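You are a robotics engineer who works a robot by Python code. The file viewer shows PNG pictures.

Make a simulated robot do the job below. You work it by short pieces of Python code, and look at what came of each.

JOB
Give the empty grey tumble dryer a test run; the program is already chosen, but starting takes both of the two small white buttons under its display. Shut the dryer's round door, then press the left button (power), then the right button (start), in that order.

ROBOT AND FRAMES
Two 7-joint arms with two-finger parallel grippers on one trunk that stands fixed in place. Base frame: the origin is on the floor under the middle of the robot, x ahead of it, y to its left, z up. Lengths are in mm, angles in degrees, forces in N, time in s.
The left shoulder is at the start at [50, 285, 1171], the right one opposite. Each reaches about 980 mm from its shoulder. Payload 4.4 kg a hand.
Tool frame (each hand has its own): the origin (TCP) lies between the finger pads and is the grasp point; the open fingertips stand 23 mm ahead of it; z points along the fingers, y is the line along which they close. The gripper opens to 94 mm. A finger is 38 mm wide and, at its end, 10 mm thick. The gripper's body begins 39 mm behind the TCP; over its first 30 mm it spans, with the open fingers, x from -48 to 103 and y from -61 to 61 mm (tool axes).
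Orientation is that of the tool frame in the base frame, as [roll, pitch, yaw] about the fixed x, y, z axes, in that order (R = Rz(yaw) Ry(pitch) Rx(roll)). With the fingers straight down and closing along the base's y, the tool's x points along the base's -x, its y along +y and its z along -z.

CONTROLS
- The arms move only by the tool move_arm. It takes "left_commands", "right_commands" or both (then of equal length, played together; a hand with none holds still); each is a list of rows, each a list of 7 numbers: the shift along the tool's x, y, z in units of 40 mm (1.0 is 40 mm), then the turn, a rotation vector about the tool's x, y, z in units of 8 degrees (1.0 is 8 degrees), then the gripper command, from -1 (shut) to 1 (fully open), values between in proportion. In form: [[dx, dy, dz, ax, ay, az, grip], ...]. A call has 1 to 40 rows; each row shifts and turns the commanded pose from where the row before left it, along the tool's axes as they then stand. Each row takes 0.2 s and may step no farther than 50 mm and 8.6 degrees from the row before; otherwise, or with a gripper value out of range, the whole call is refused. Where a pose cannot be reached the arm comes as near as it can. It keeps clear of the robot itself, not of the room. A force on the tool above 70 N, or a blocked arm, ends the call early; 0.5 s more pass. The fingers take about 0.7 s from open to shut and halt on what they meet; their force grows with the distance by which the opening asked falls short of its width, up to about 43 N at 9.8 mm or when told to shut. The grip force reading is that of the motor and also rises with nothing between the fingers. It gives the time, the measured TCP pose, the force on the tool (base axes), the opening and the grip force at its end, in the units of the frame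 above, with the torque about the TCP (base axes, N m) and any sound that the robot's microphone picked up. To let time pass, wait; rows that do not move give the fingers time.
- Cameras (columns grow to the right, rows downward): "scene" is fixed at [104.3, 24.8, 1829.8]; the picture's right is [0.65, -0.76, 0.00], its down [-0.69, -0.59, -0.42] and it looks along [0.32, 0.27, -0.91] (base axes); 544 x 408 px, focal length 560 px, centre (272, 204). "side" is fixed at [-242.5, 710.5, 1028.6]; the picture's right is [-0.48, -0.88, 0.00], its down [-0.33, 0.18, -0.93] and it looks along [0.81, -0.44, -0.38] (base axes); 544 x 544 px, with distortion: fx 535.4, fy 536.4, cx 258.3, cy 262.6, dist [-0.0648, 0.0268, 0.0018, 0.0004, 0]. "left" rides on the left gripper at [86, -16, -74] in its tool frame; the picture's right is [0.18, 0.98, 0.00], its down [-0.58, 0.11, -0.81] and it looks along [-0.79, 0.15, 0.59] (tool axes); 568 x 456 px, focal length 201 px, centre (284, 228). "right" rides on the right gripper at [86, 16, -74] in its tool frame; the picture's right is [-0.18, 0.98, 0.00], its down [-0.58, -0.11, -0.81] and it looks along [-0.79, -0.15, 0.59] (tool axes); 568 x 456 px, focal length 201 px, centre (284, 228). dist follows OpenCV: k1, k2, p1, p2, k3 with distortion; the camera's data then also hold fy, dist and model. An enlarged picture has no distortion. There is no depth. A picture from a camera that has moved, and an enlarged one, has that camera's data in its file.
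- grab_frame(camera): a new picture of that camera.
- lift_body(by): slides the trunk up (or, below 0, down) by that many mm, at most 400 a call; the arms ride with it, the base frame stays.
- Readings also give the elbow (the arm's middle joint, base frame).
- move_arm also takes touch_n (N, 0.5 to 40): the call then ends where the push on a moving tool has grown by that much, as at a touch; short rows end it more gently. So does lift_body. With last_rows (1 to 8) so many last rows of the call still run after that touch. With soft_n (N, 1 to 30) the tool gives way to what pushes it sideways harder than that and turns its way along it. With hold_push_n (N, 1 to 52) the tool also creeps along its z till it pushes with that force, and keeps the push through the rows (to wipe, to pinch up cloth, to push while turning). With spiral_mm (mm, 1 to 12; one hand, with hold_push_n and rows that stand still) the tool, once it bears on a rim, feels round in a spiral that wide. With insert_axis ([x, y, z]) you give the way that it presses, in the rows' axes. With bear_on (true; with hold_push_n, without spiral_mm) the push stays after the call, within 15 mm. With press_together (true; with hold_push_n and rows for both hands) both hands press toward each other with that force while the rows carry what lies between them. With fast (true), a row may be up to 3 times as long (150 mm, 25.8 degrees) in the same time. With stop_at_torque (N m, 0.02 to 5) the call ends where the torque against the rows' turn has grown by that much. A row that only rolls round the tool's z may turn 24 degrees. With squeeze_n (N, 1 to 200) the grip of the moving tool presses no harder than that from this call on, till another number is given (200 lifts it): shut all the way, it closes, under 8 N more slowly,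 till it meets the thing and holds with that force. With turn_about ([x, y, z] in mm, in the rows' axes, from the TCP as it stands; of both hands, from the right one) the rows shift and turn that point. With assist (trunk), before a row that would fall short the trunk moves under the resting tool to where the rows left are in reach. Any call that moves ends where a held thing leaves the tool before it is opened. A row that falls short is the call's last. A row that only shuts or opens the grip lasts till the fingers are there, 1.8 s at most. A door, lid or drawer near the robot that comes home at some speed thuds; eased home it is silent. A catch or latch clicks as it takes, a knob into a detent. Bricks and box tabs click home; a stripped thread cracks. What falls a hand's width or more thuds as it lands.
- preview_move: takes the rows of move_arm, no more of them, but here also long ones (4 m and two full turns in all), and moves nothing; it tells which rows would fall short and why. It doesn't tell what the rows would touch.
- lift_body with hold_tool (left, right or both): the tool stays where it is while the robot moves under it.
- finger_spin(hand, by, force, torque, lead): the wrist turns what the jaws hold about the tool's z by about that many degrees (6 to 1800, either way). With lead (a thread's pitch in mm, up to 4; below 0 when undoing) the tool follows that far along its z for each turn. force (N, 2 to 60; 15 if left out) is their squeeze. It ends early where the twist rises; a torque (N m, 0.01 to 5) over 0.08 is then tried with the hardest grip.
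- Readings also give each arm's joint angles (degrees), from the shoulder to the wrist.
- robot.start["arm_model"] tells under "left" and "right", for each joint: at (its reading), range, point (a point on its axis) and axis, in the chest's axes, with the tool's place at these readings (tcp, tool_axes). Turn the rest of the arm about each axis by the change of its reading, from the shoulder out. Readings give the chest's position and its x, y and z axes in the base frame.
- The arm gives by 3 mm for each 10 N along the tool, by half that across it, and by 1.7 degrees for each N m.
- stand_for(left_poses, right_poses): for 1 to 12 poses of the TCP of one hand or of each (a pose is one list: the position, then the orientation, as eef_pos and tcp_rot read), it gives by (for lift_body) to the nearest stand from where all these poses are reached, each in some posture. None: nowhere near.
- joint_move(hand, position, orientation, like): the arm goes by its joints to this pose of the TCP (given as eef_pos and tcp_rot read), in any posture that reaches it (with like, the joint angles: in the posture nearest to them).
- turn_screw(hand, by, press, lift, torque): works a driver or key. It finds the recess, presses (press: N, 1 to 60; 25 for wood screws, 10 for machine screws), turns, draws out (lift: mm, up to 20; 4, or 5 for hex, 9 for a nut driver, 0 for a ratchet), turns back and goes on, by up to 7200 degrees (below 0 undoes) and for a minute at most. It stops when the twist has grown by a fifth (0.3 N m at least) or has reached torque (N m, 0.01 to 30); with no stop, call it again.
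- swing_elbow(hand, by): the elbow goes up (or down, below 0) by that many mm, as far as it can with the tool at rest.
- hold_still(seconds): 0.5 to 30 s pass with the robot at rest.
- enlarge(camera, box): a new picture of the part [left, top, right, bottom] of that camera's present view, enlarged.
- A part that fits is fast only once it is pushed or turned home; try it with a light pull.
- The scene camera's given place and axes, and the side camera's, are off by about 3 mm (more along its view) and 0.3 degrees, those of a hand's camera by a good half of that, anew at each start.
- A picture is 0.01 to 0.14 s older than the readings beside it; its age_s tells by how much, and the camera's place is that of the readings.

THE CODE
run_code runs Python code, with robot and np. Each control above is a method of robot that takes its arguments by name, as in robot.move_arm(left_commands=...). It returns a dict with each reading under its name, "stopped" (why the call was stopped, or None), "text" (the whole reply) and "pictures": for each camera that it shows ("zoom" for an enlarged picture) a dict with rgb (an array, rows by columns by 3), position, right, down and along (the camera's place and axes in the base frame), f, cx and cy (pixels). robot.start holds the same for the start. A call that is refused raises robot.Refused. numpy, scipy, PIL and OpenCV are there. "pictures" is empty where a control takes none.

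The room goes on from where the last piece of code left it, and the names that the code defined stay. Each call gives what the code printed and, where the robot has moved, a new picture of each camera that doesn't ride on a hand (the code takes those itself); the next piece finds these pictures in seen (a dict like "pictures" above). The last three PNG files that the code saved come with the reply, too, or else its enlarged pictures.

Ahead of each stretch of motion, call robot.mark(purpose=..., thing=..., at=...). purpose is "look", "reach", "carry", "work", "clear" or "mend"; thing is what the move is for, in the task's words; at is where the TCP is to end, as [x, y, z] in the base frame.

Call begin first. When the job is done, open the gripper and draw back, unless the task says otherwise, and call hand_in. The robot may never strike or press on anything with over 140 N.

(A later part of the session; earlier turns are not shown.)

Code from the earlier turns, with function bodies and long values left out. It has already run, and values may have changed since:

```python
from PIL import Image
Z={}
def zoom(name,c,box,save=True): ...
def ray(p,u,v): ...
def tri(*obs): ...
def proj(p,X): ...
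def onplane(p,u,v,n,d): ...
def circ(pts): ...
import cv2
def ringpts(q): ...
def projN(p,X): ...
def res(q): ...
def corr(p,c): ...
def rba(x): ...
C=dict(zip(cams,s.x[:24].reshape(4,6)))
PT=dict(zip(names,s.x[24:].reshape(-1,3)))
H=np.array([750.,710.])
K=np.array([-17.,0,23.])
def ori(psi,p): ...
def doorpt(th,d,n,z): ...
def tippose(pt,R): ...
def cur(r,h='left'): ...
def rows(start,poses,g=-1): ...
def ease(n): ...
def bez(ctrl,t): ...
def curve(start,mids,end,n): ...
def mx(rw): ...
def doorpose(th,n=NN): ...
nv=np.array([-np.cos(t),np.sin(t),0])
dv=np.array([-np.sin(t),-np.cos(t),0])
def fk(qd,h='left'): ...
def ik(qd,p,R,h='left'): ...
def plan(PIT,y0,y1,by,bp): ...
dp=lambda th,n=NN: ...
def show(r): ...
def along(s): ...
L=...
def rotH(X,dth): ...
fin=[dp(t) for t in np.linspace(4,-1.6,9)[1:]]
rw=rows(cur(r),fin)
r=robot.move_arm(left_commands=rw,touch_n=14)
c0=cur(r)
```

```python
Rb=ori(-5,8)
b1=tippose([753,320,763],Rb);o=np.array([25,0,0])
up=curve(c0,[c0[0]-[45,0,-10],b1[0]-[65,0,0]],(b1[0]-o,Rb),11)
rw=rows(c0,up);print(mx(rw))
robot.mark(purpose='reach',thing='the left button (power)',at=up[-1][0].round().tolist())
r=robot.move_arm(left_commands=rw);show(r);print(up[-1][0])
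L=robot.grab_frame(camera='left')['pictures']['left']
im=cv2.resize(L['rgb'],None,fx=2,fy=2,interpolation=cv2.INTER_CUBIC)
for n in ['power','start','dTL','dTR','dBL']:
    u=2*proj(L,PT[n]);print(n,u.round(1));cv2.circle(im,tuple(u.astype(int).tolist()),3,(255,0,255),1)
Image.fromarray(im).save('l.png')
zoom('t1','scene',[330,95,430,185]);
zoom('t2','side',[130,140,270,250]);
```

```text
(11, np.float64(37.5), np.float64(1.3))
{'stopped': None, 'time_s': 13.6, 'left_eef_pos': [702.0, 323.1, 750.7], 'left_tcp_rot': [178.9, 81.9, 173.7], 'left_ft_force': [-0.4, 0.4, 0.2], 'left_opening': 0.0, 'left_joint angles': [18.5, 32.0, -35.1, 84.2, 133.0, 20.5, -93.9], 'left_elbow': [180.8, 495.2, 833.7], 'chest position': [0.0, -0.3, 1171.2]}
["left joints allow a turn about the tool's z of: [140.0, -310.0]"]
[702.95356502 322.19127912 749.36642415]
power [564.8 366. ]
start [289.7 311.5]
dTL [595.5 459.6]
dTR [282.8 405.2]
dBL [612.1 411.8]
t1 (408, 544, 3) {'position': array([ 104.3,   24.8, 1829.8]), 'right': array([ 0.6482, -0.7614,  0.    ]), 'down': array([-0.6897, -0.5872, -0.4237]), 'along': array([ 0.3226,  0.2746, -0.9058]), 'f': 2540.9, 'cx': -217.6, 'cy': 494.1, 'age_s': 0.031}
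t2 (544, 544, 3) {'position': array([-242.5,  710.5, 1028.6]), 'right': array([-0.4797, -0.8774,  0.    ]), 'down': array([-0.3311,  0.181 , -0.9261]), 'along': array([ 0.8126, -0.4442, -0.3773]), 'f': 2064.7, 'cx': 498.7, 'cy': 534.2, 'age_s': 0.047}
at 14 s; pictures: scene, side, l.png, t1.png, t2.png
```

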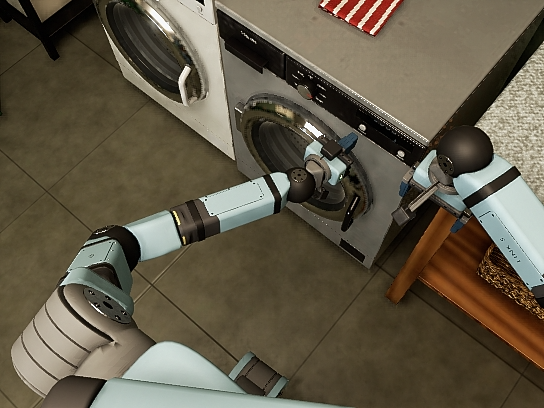

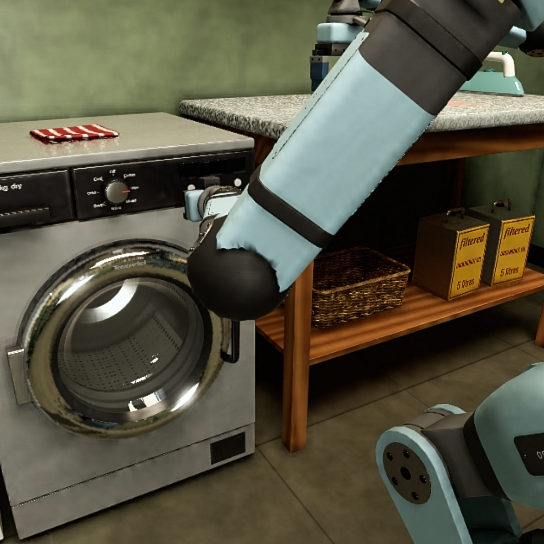

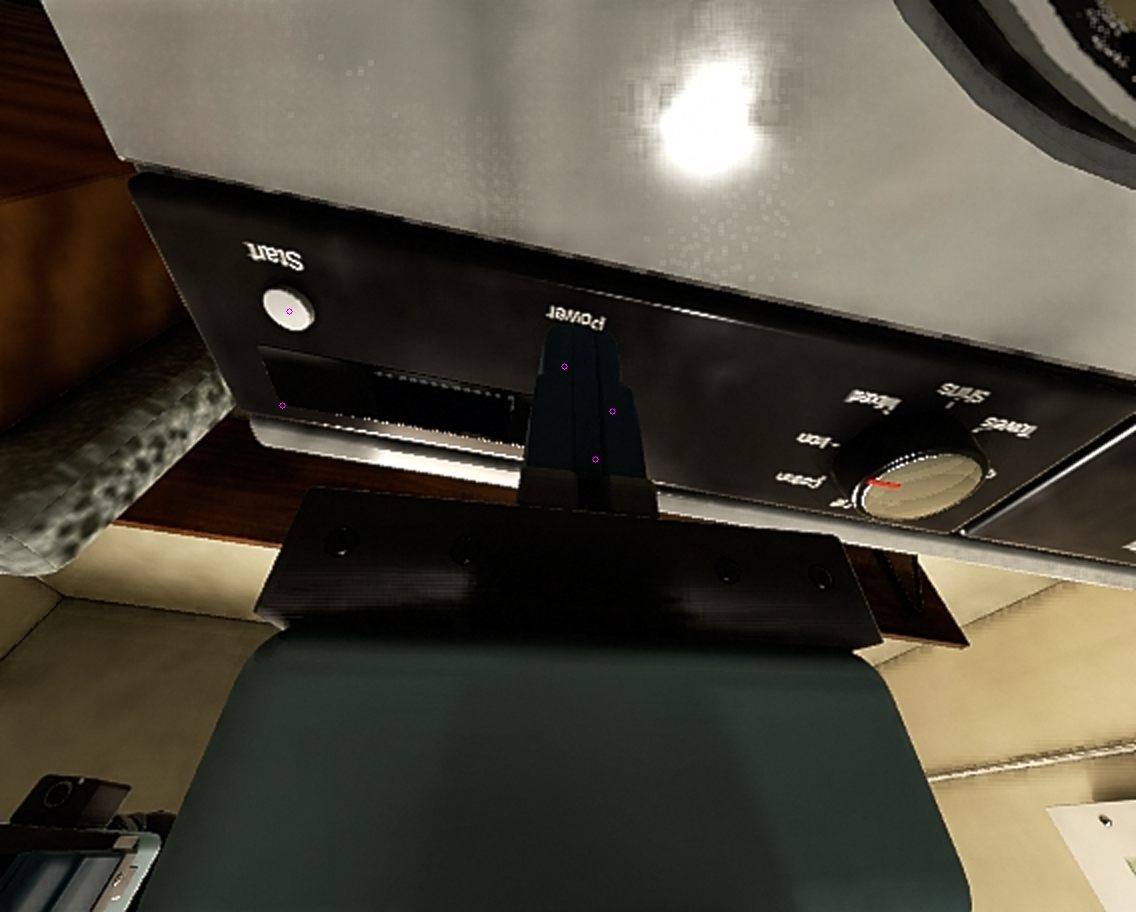

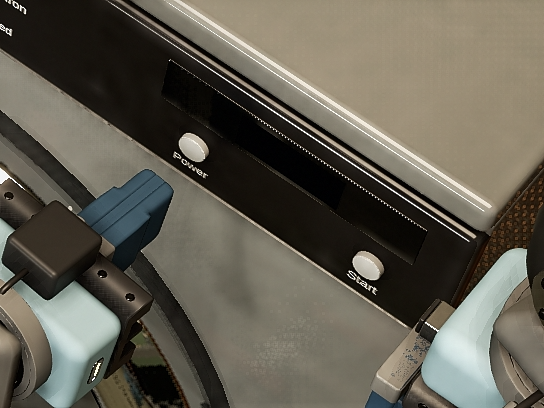

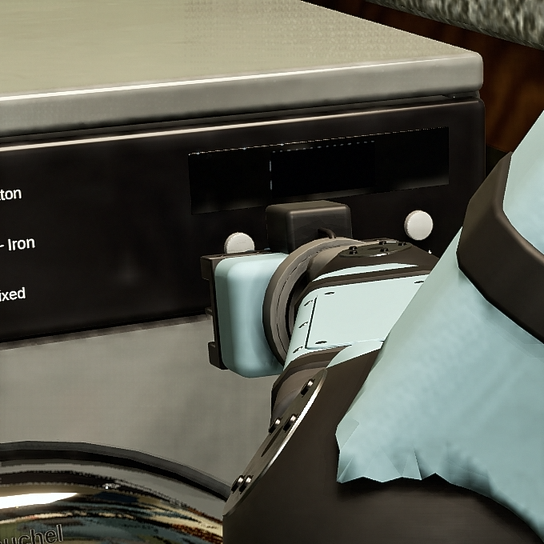

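```python
c0=cur(r);print(c0[0]+c0[1]@K, proj(corr(Z['t1'],C['scene']),c0[0]+c0[1]@K))
def press(c0,btn,n=10):
    tip=c0[0]+c0[1]@K
    tgt=np.array(btn,float)+[0,0,2]
    gap=tgt[0]-tip[0]
    k=int(np.ceil((gap-3)/5))
    pts=[tip+(tgt-[3,0,0]-tip)*i/k for i in range(1,k+1)]+[tgt+[x,0,0] for x in (-1,1,3,5,7,9)]
    pts+=[tgt+[x,0,0] for x in (1,-9,-15)]
    return rows(c0,[tippose(p,c0[1]) for p in pts]),tippose(tgt,c0[1])[0]
rw,at=press(c0,PT['power']);print(mx(rw))
robot.mark(purpose='work',thing='the left button (power)',at=at.round().tolist())
r=robot.move_arm(left_commands=rw,touch_n=9,last_rows=3);show(r)
zoom('t1','scene',[330,95,430,185]);
zoom('t2','side',[160,130,270,230]);
```

```text
[727.05816851 320.7777763  764.29027107] [161.18210584 177.72314015]
(14, np.float64(10.0), np.float64(0.0))
{'stopped': None, 'time_s': 17.2, 'left_eef_pos': [706.4, 321.7, 748.0], 'left_tcp_rot': [178.8, 81.8, 173.9], 'left_ft_force': [1.1, -0.3, 0.5], 'left_opening': 0.0, 'left_joint angles': [19.2, 31.7, -35.8, 83.3, 132.2, 20.7, -92.8], 'left_elbow': [184.7, 495.1, 830.9], 'chest position': [-0.1, -0.4, 1171.2]}
["left joints allow a turn about the tool's z of: [140.0, -310.0]", 'a touch in row 10; it went on from row 12', 'heard: click']
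t1 (408, 544, 3) {'position': array([ 104.3,   24.8, 1829.8]), 'right': array([ 0.6482, -0.7614,  0.    ]), 'down': array([-0.6897, -0.5872, -0.4237]), 'along': array([ 0.3226,  0.2746, -0.9058]), 'f': 2540.9, 'cx': -217.6, 'cy': 494.1, 'age_s': 0.028}
t2 (544, 544, 3) {'position': array([-242.5,  710.5, 1028.6]), 'right': array([-0.4797, -0.8774,  0.    ]), 'down': array([-0.3311,  0.181 , -0.9261]), 'along': array([ 0.8126, -0.4442, -0.3773]), 'f': 2631.1, 'cx': 486.4, 'cy': 679.5, 'age_s': 0.045}
at 17 s; pictures: scene, side, t1.png, t2.png
```

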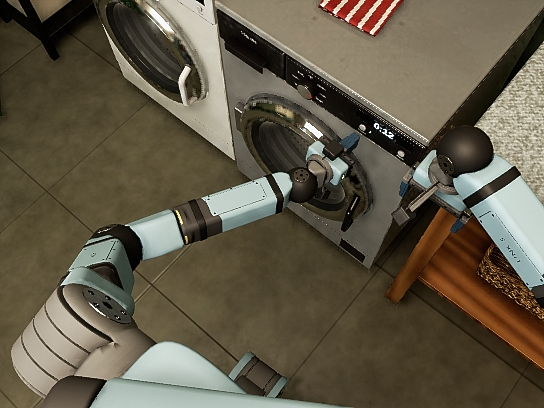

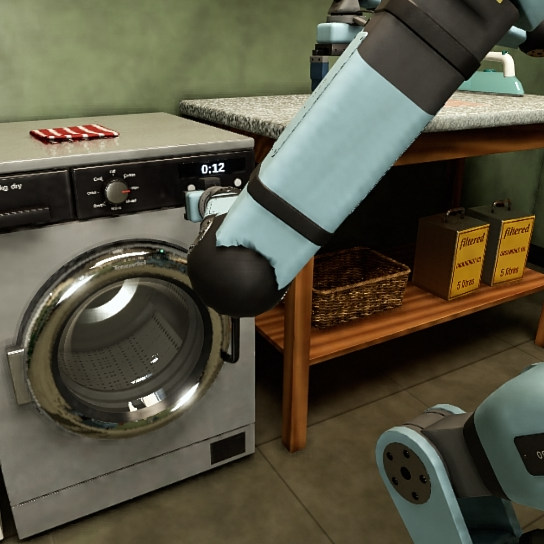

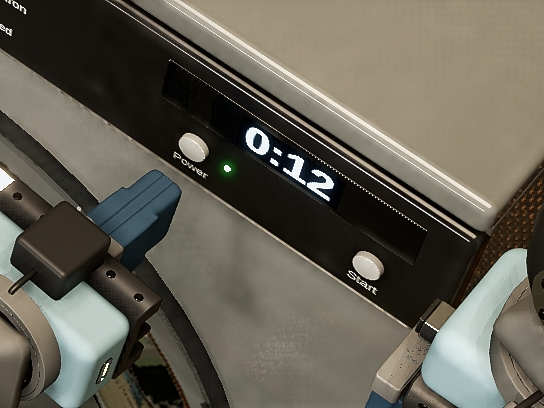

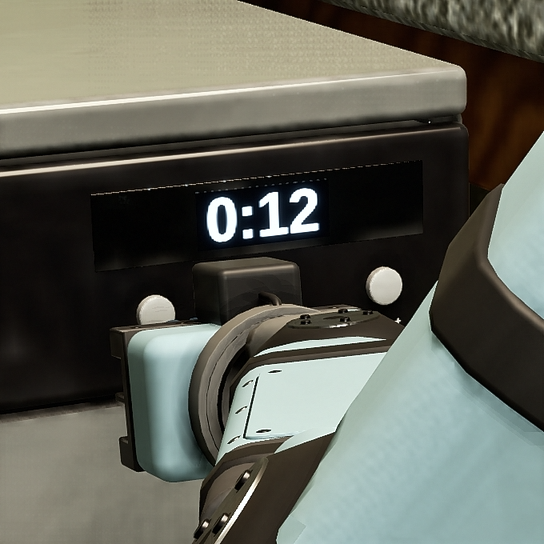

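```python
c0=cur(r)
e=tippose(PT['start']+[-17,0,2],c0[1])
side=curve(c0,[(c0[0]+e[0])/2-[6,0,0]],e,6)
rw=rows(c0,side);rp,at=press(e,PT['start'])
pv=robot.preview_move(left_commands=rw+rp);print(pv['text'],mx(rw))
if 'every row is in reach' in pv['text']:
    robot.mark(purpose='reach',thing='the right button (start)',at=e[0].round().tolist())
    r=robot.move_arm(left_commands=rw);show(r)
    c0=cur(r);print('tip',c0[0]+c0[1]@K)
    if r['stopped'] is None and np.linalg.norm(c0[0]-e[0])<4:
        rp,at=press(c0,PT['start'])
        robot.mark(purpose='work',thing='the right button (start)',at=at.round().tolist())
        r=robot.move_arm(left_commands=rp,touch_n=9,last_rows=3);show(r)
    zoom('t1','scene',[330,95,430,185]);
    L=robot.grab_frame(camera='left')['pictures']['left']
    Image.fromarray(cv2.resize(L['rgb'],None,fx=2,fy=2,interpolation=cv2.INTER_CUBIC)).save('l.png')
```

```text
every row is in reach (6, np.float64(26.1), np.float64(0.0))
{'stopped': None, 'time_s': 18.6, 'left_eef_pos': [708.7, 218.0, 750.0], 'left_tcp_rot': [178.6, 82.0, 173.5], 'left_ft_force': [0.9, -0.2, -0.2], 'left_opening': 0.0, 'left_joint angles': [21.9, 23.4, -40.7, 83.0, 132.1, 28.3, -97.8], 'left_elbow': [208.9, 441.6, 816.9], 'chest position': [0.0, -0.4, 1171.2]}
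["left joints allow a turn about the tool's z of: [140.0, -330.0]"]
tip [733.73734941 215.71293006 763.63453137]
{'stopped': None, 'time_s': 21.7, 'left_eef_pos': [705.9, 216.6, 746.6], 'left_tcp_rot': [178.9, 82.0, 173.9], 'left_ft_force': [0.0, 1.0, -0.1], 'left_opening': 0.0, 'left_joint angles': [21.4, 23.5, -40.8, 83.1, 131.0, 28.3, -96.7], 'left_elbow': [206.8, 440.0, 811.1], 'chest position': [-0.1, -0.3, 1171.2]}
["left joints allow a turn about the tool's z of: [140.0, -330.0]", 'a touch in row 9; it went on from row 11', 'heard: click']
t1 (408, 544, 3) {'position': array([ 104.3,   24.8, 1829.8]), 'right': array([ 0.6482, -0.7614,  0.    ]), 'down': array([-0.6897, -0.5872, -0.4237]), 'along': array([ 0.3226,  0.2746, -0.9058]), 'f': 2540.9, 'cx': -217.6, 'cy': 494.1, 'age_s': 0.053}
at 22 s; pictures: scene, side, t1.png, l.png
```

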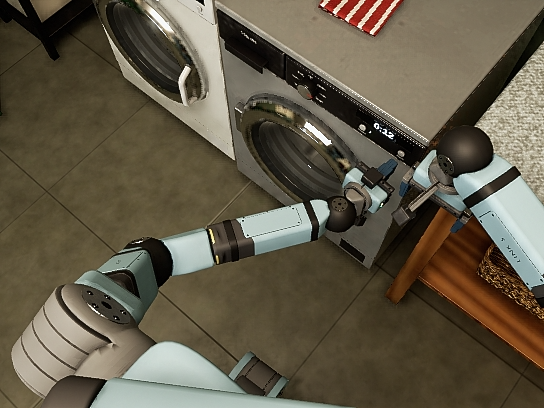

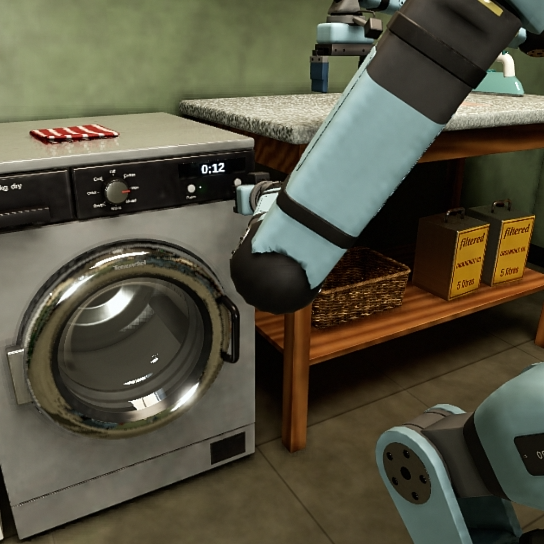

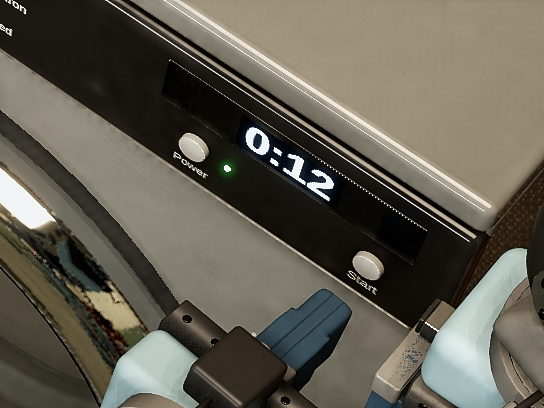

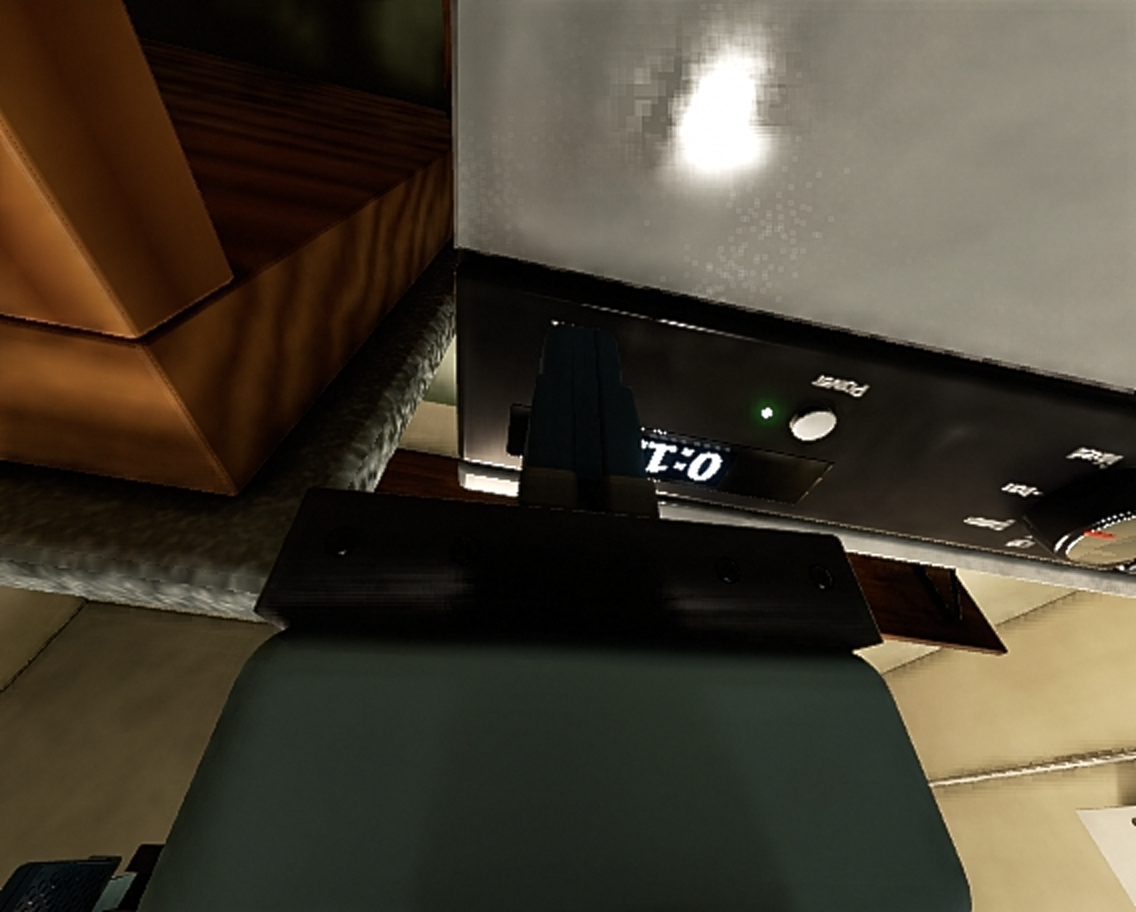

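```python
ims=[]
for i in range(4):
    p=robot.enlarge(camera='side',box=[40,250,210,420])['pictures']['zoom'];ims.append(p['rgb'])
    if i<3:
        r=robot.hold_still(seconds=0.6);print(r['time_s'],[l for l in r['text'].split('\n') if 'heard' in l])
Image.fromarray(np.vstack([np.hstack(ims[:2]),np.hstack(ims[2:])])).save('drum.png')
zoom('t2','side',[160,130,270,230]);
```

```text
24.7 []
25.4 []
26.1 []
t2 (544, 544, 3) {'position': array([-242.5,  710.5, 1028.6]), 'right': array([-0.4797, -0.8774,  0.    ]), 'down': array([-0.3311,  0.181 , -0.9261]), 'along': array([ 0.8126, -0.4442, -0.3773]), 'f': 2631.1, 'cx': 486.4, 'cy': 679.5, 'age_s': 0.027}
at 27 s; pictures: scene, side, drum.png, t2.png
```

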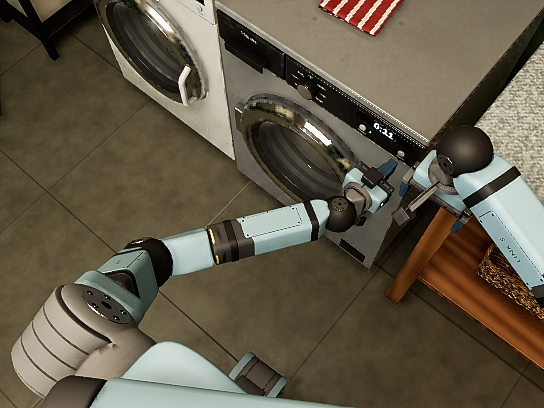

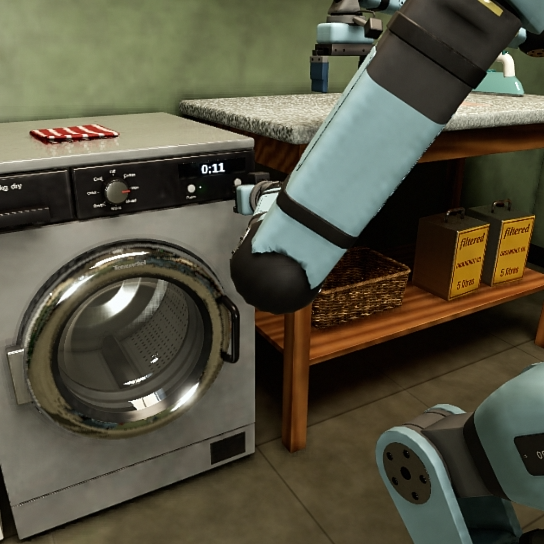

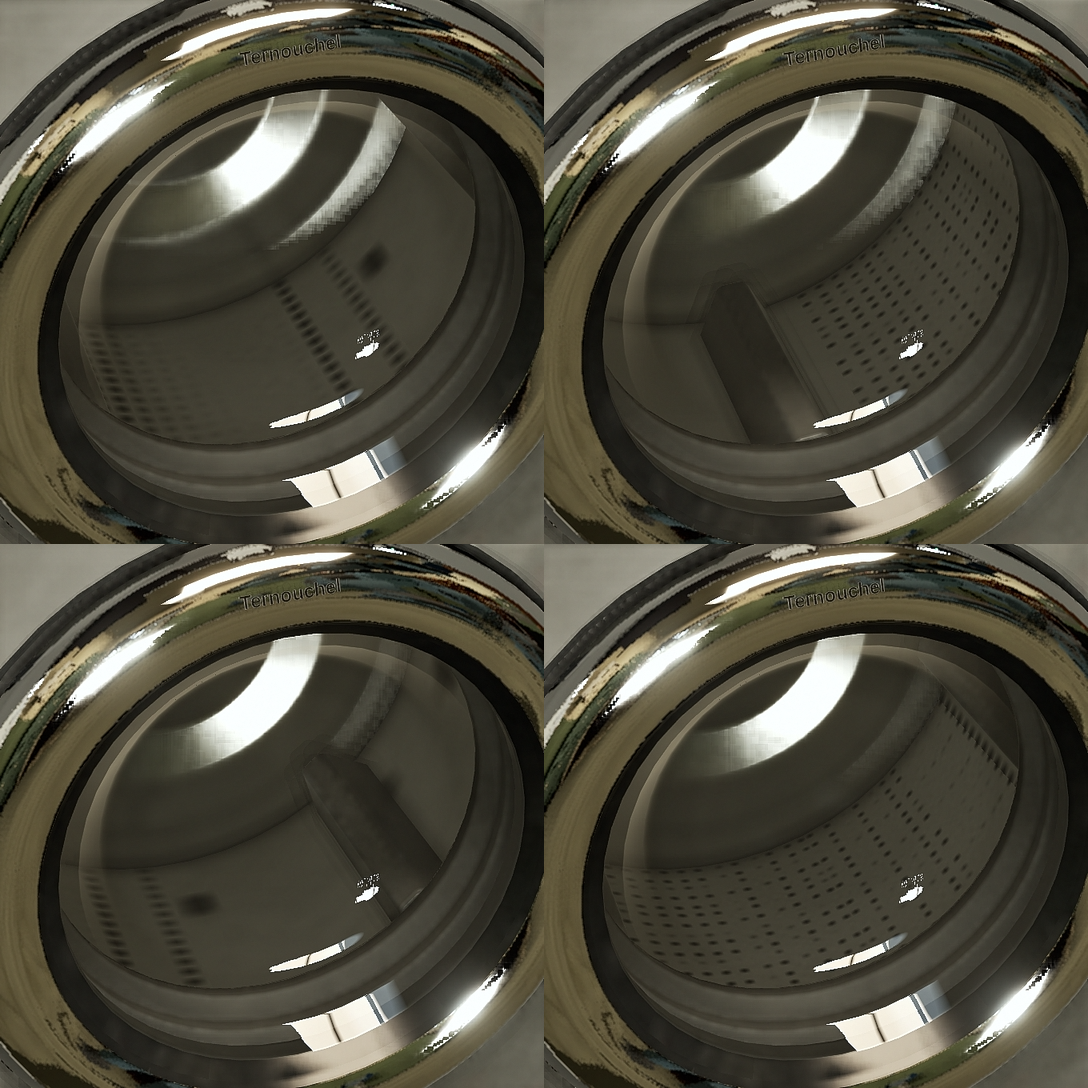

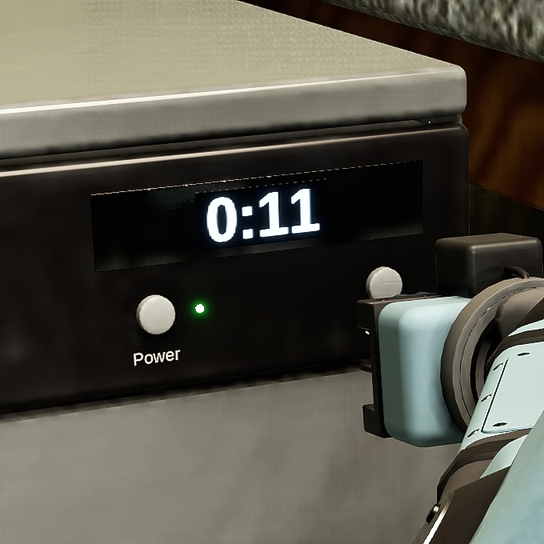

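```python
c0=cur(r)
e=(c0[0]+[-150,70,10],c0[1])
out=curve(c0,[c0[0]+[-70,10,0]],e,8)
rw=rows(c0,out,[-1,-1,-.5,0,.5,1,1,1])
pv=robot.preview_move(left_commands=rw);print(pv['text'],mx(rw))
if 'every row is in reach' in pv['text']:
    robot.mark(purpose='clear',thing='the tumble dryer',at=e[0].round().tolist())
    r=robot.move_arm(left_commands=rw);show(r)
    zoom('t1','scene',[225,70,425,230]);
```

```text
every row is in reach (8, np.float64(32.9), np.float64(0.0))
{'stopped': None, 'time_s': 31.3, 'left_eef_pos': [556.9, 289.7, 757.9], 'left_tcp_rot': [-178.6, 82.0, 176.3], 'left_ft_force': [0.3, 0.0, 0.6], 'left_opening': 93.7, 'left_joint angles': [1.8, 38.6, -35.2, 106.5, 127.8, 32.5, -91.7], 'left_elbow': [77.8, 538.8, 836.6], 'chest position': [0.0, -0.4, 1171.5]}
["left joints allow a turn about the tool's z of: [100.0, -320.0]"]
t1 (408, 544, 3) {'position': array([ 104.3,   24.8, 1829.8]), 'right': array([ 0.6482, -0.7614,  0.    ]), 'down': array([-0.6897, -0.5872, -0.4237]), 'along': array([ 0.3226,  0.2746, -0.9058]), 'f': 1429.2, 'cx': 136.9, 'cy': 341.7, 'age_s': 0.039}
at 31 s; pictures: scene, side, t1.png
```

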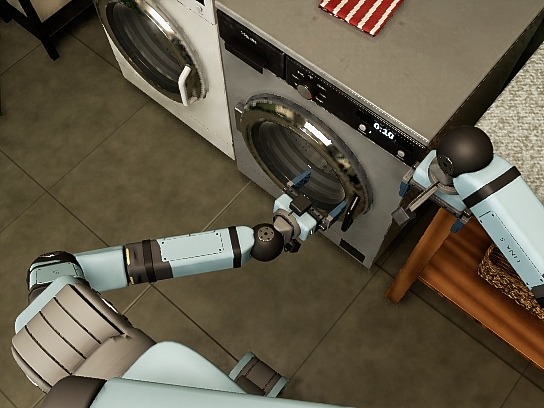

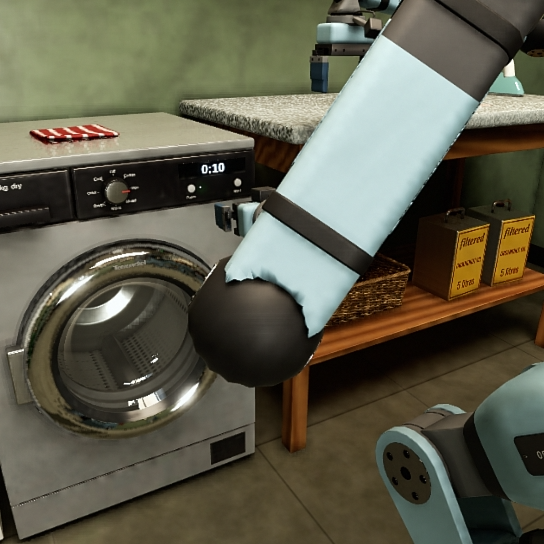

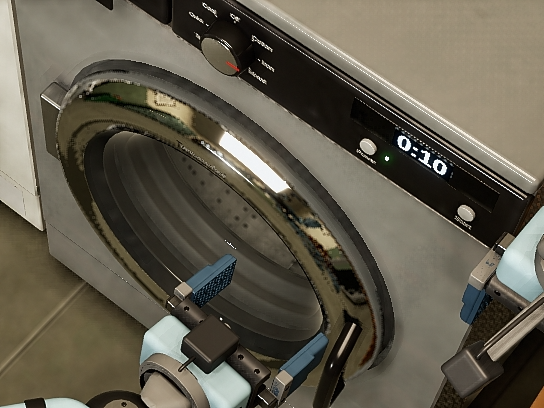

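Request:
hand_in()

```text
Handed in.
```

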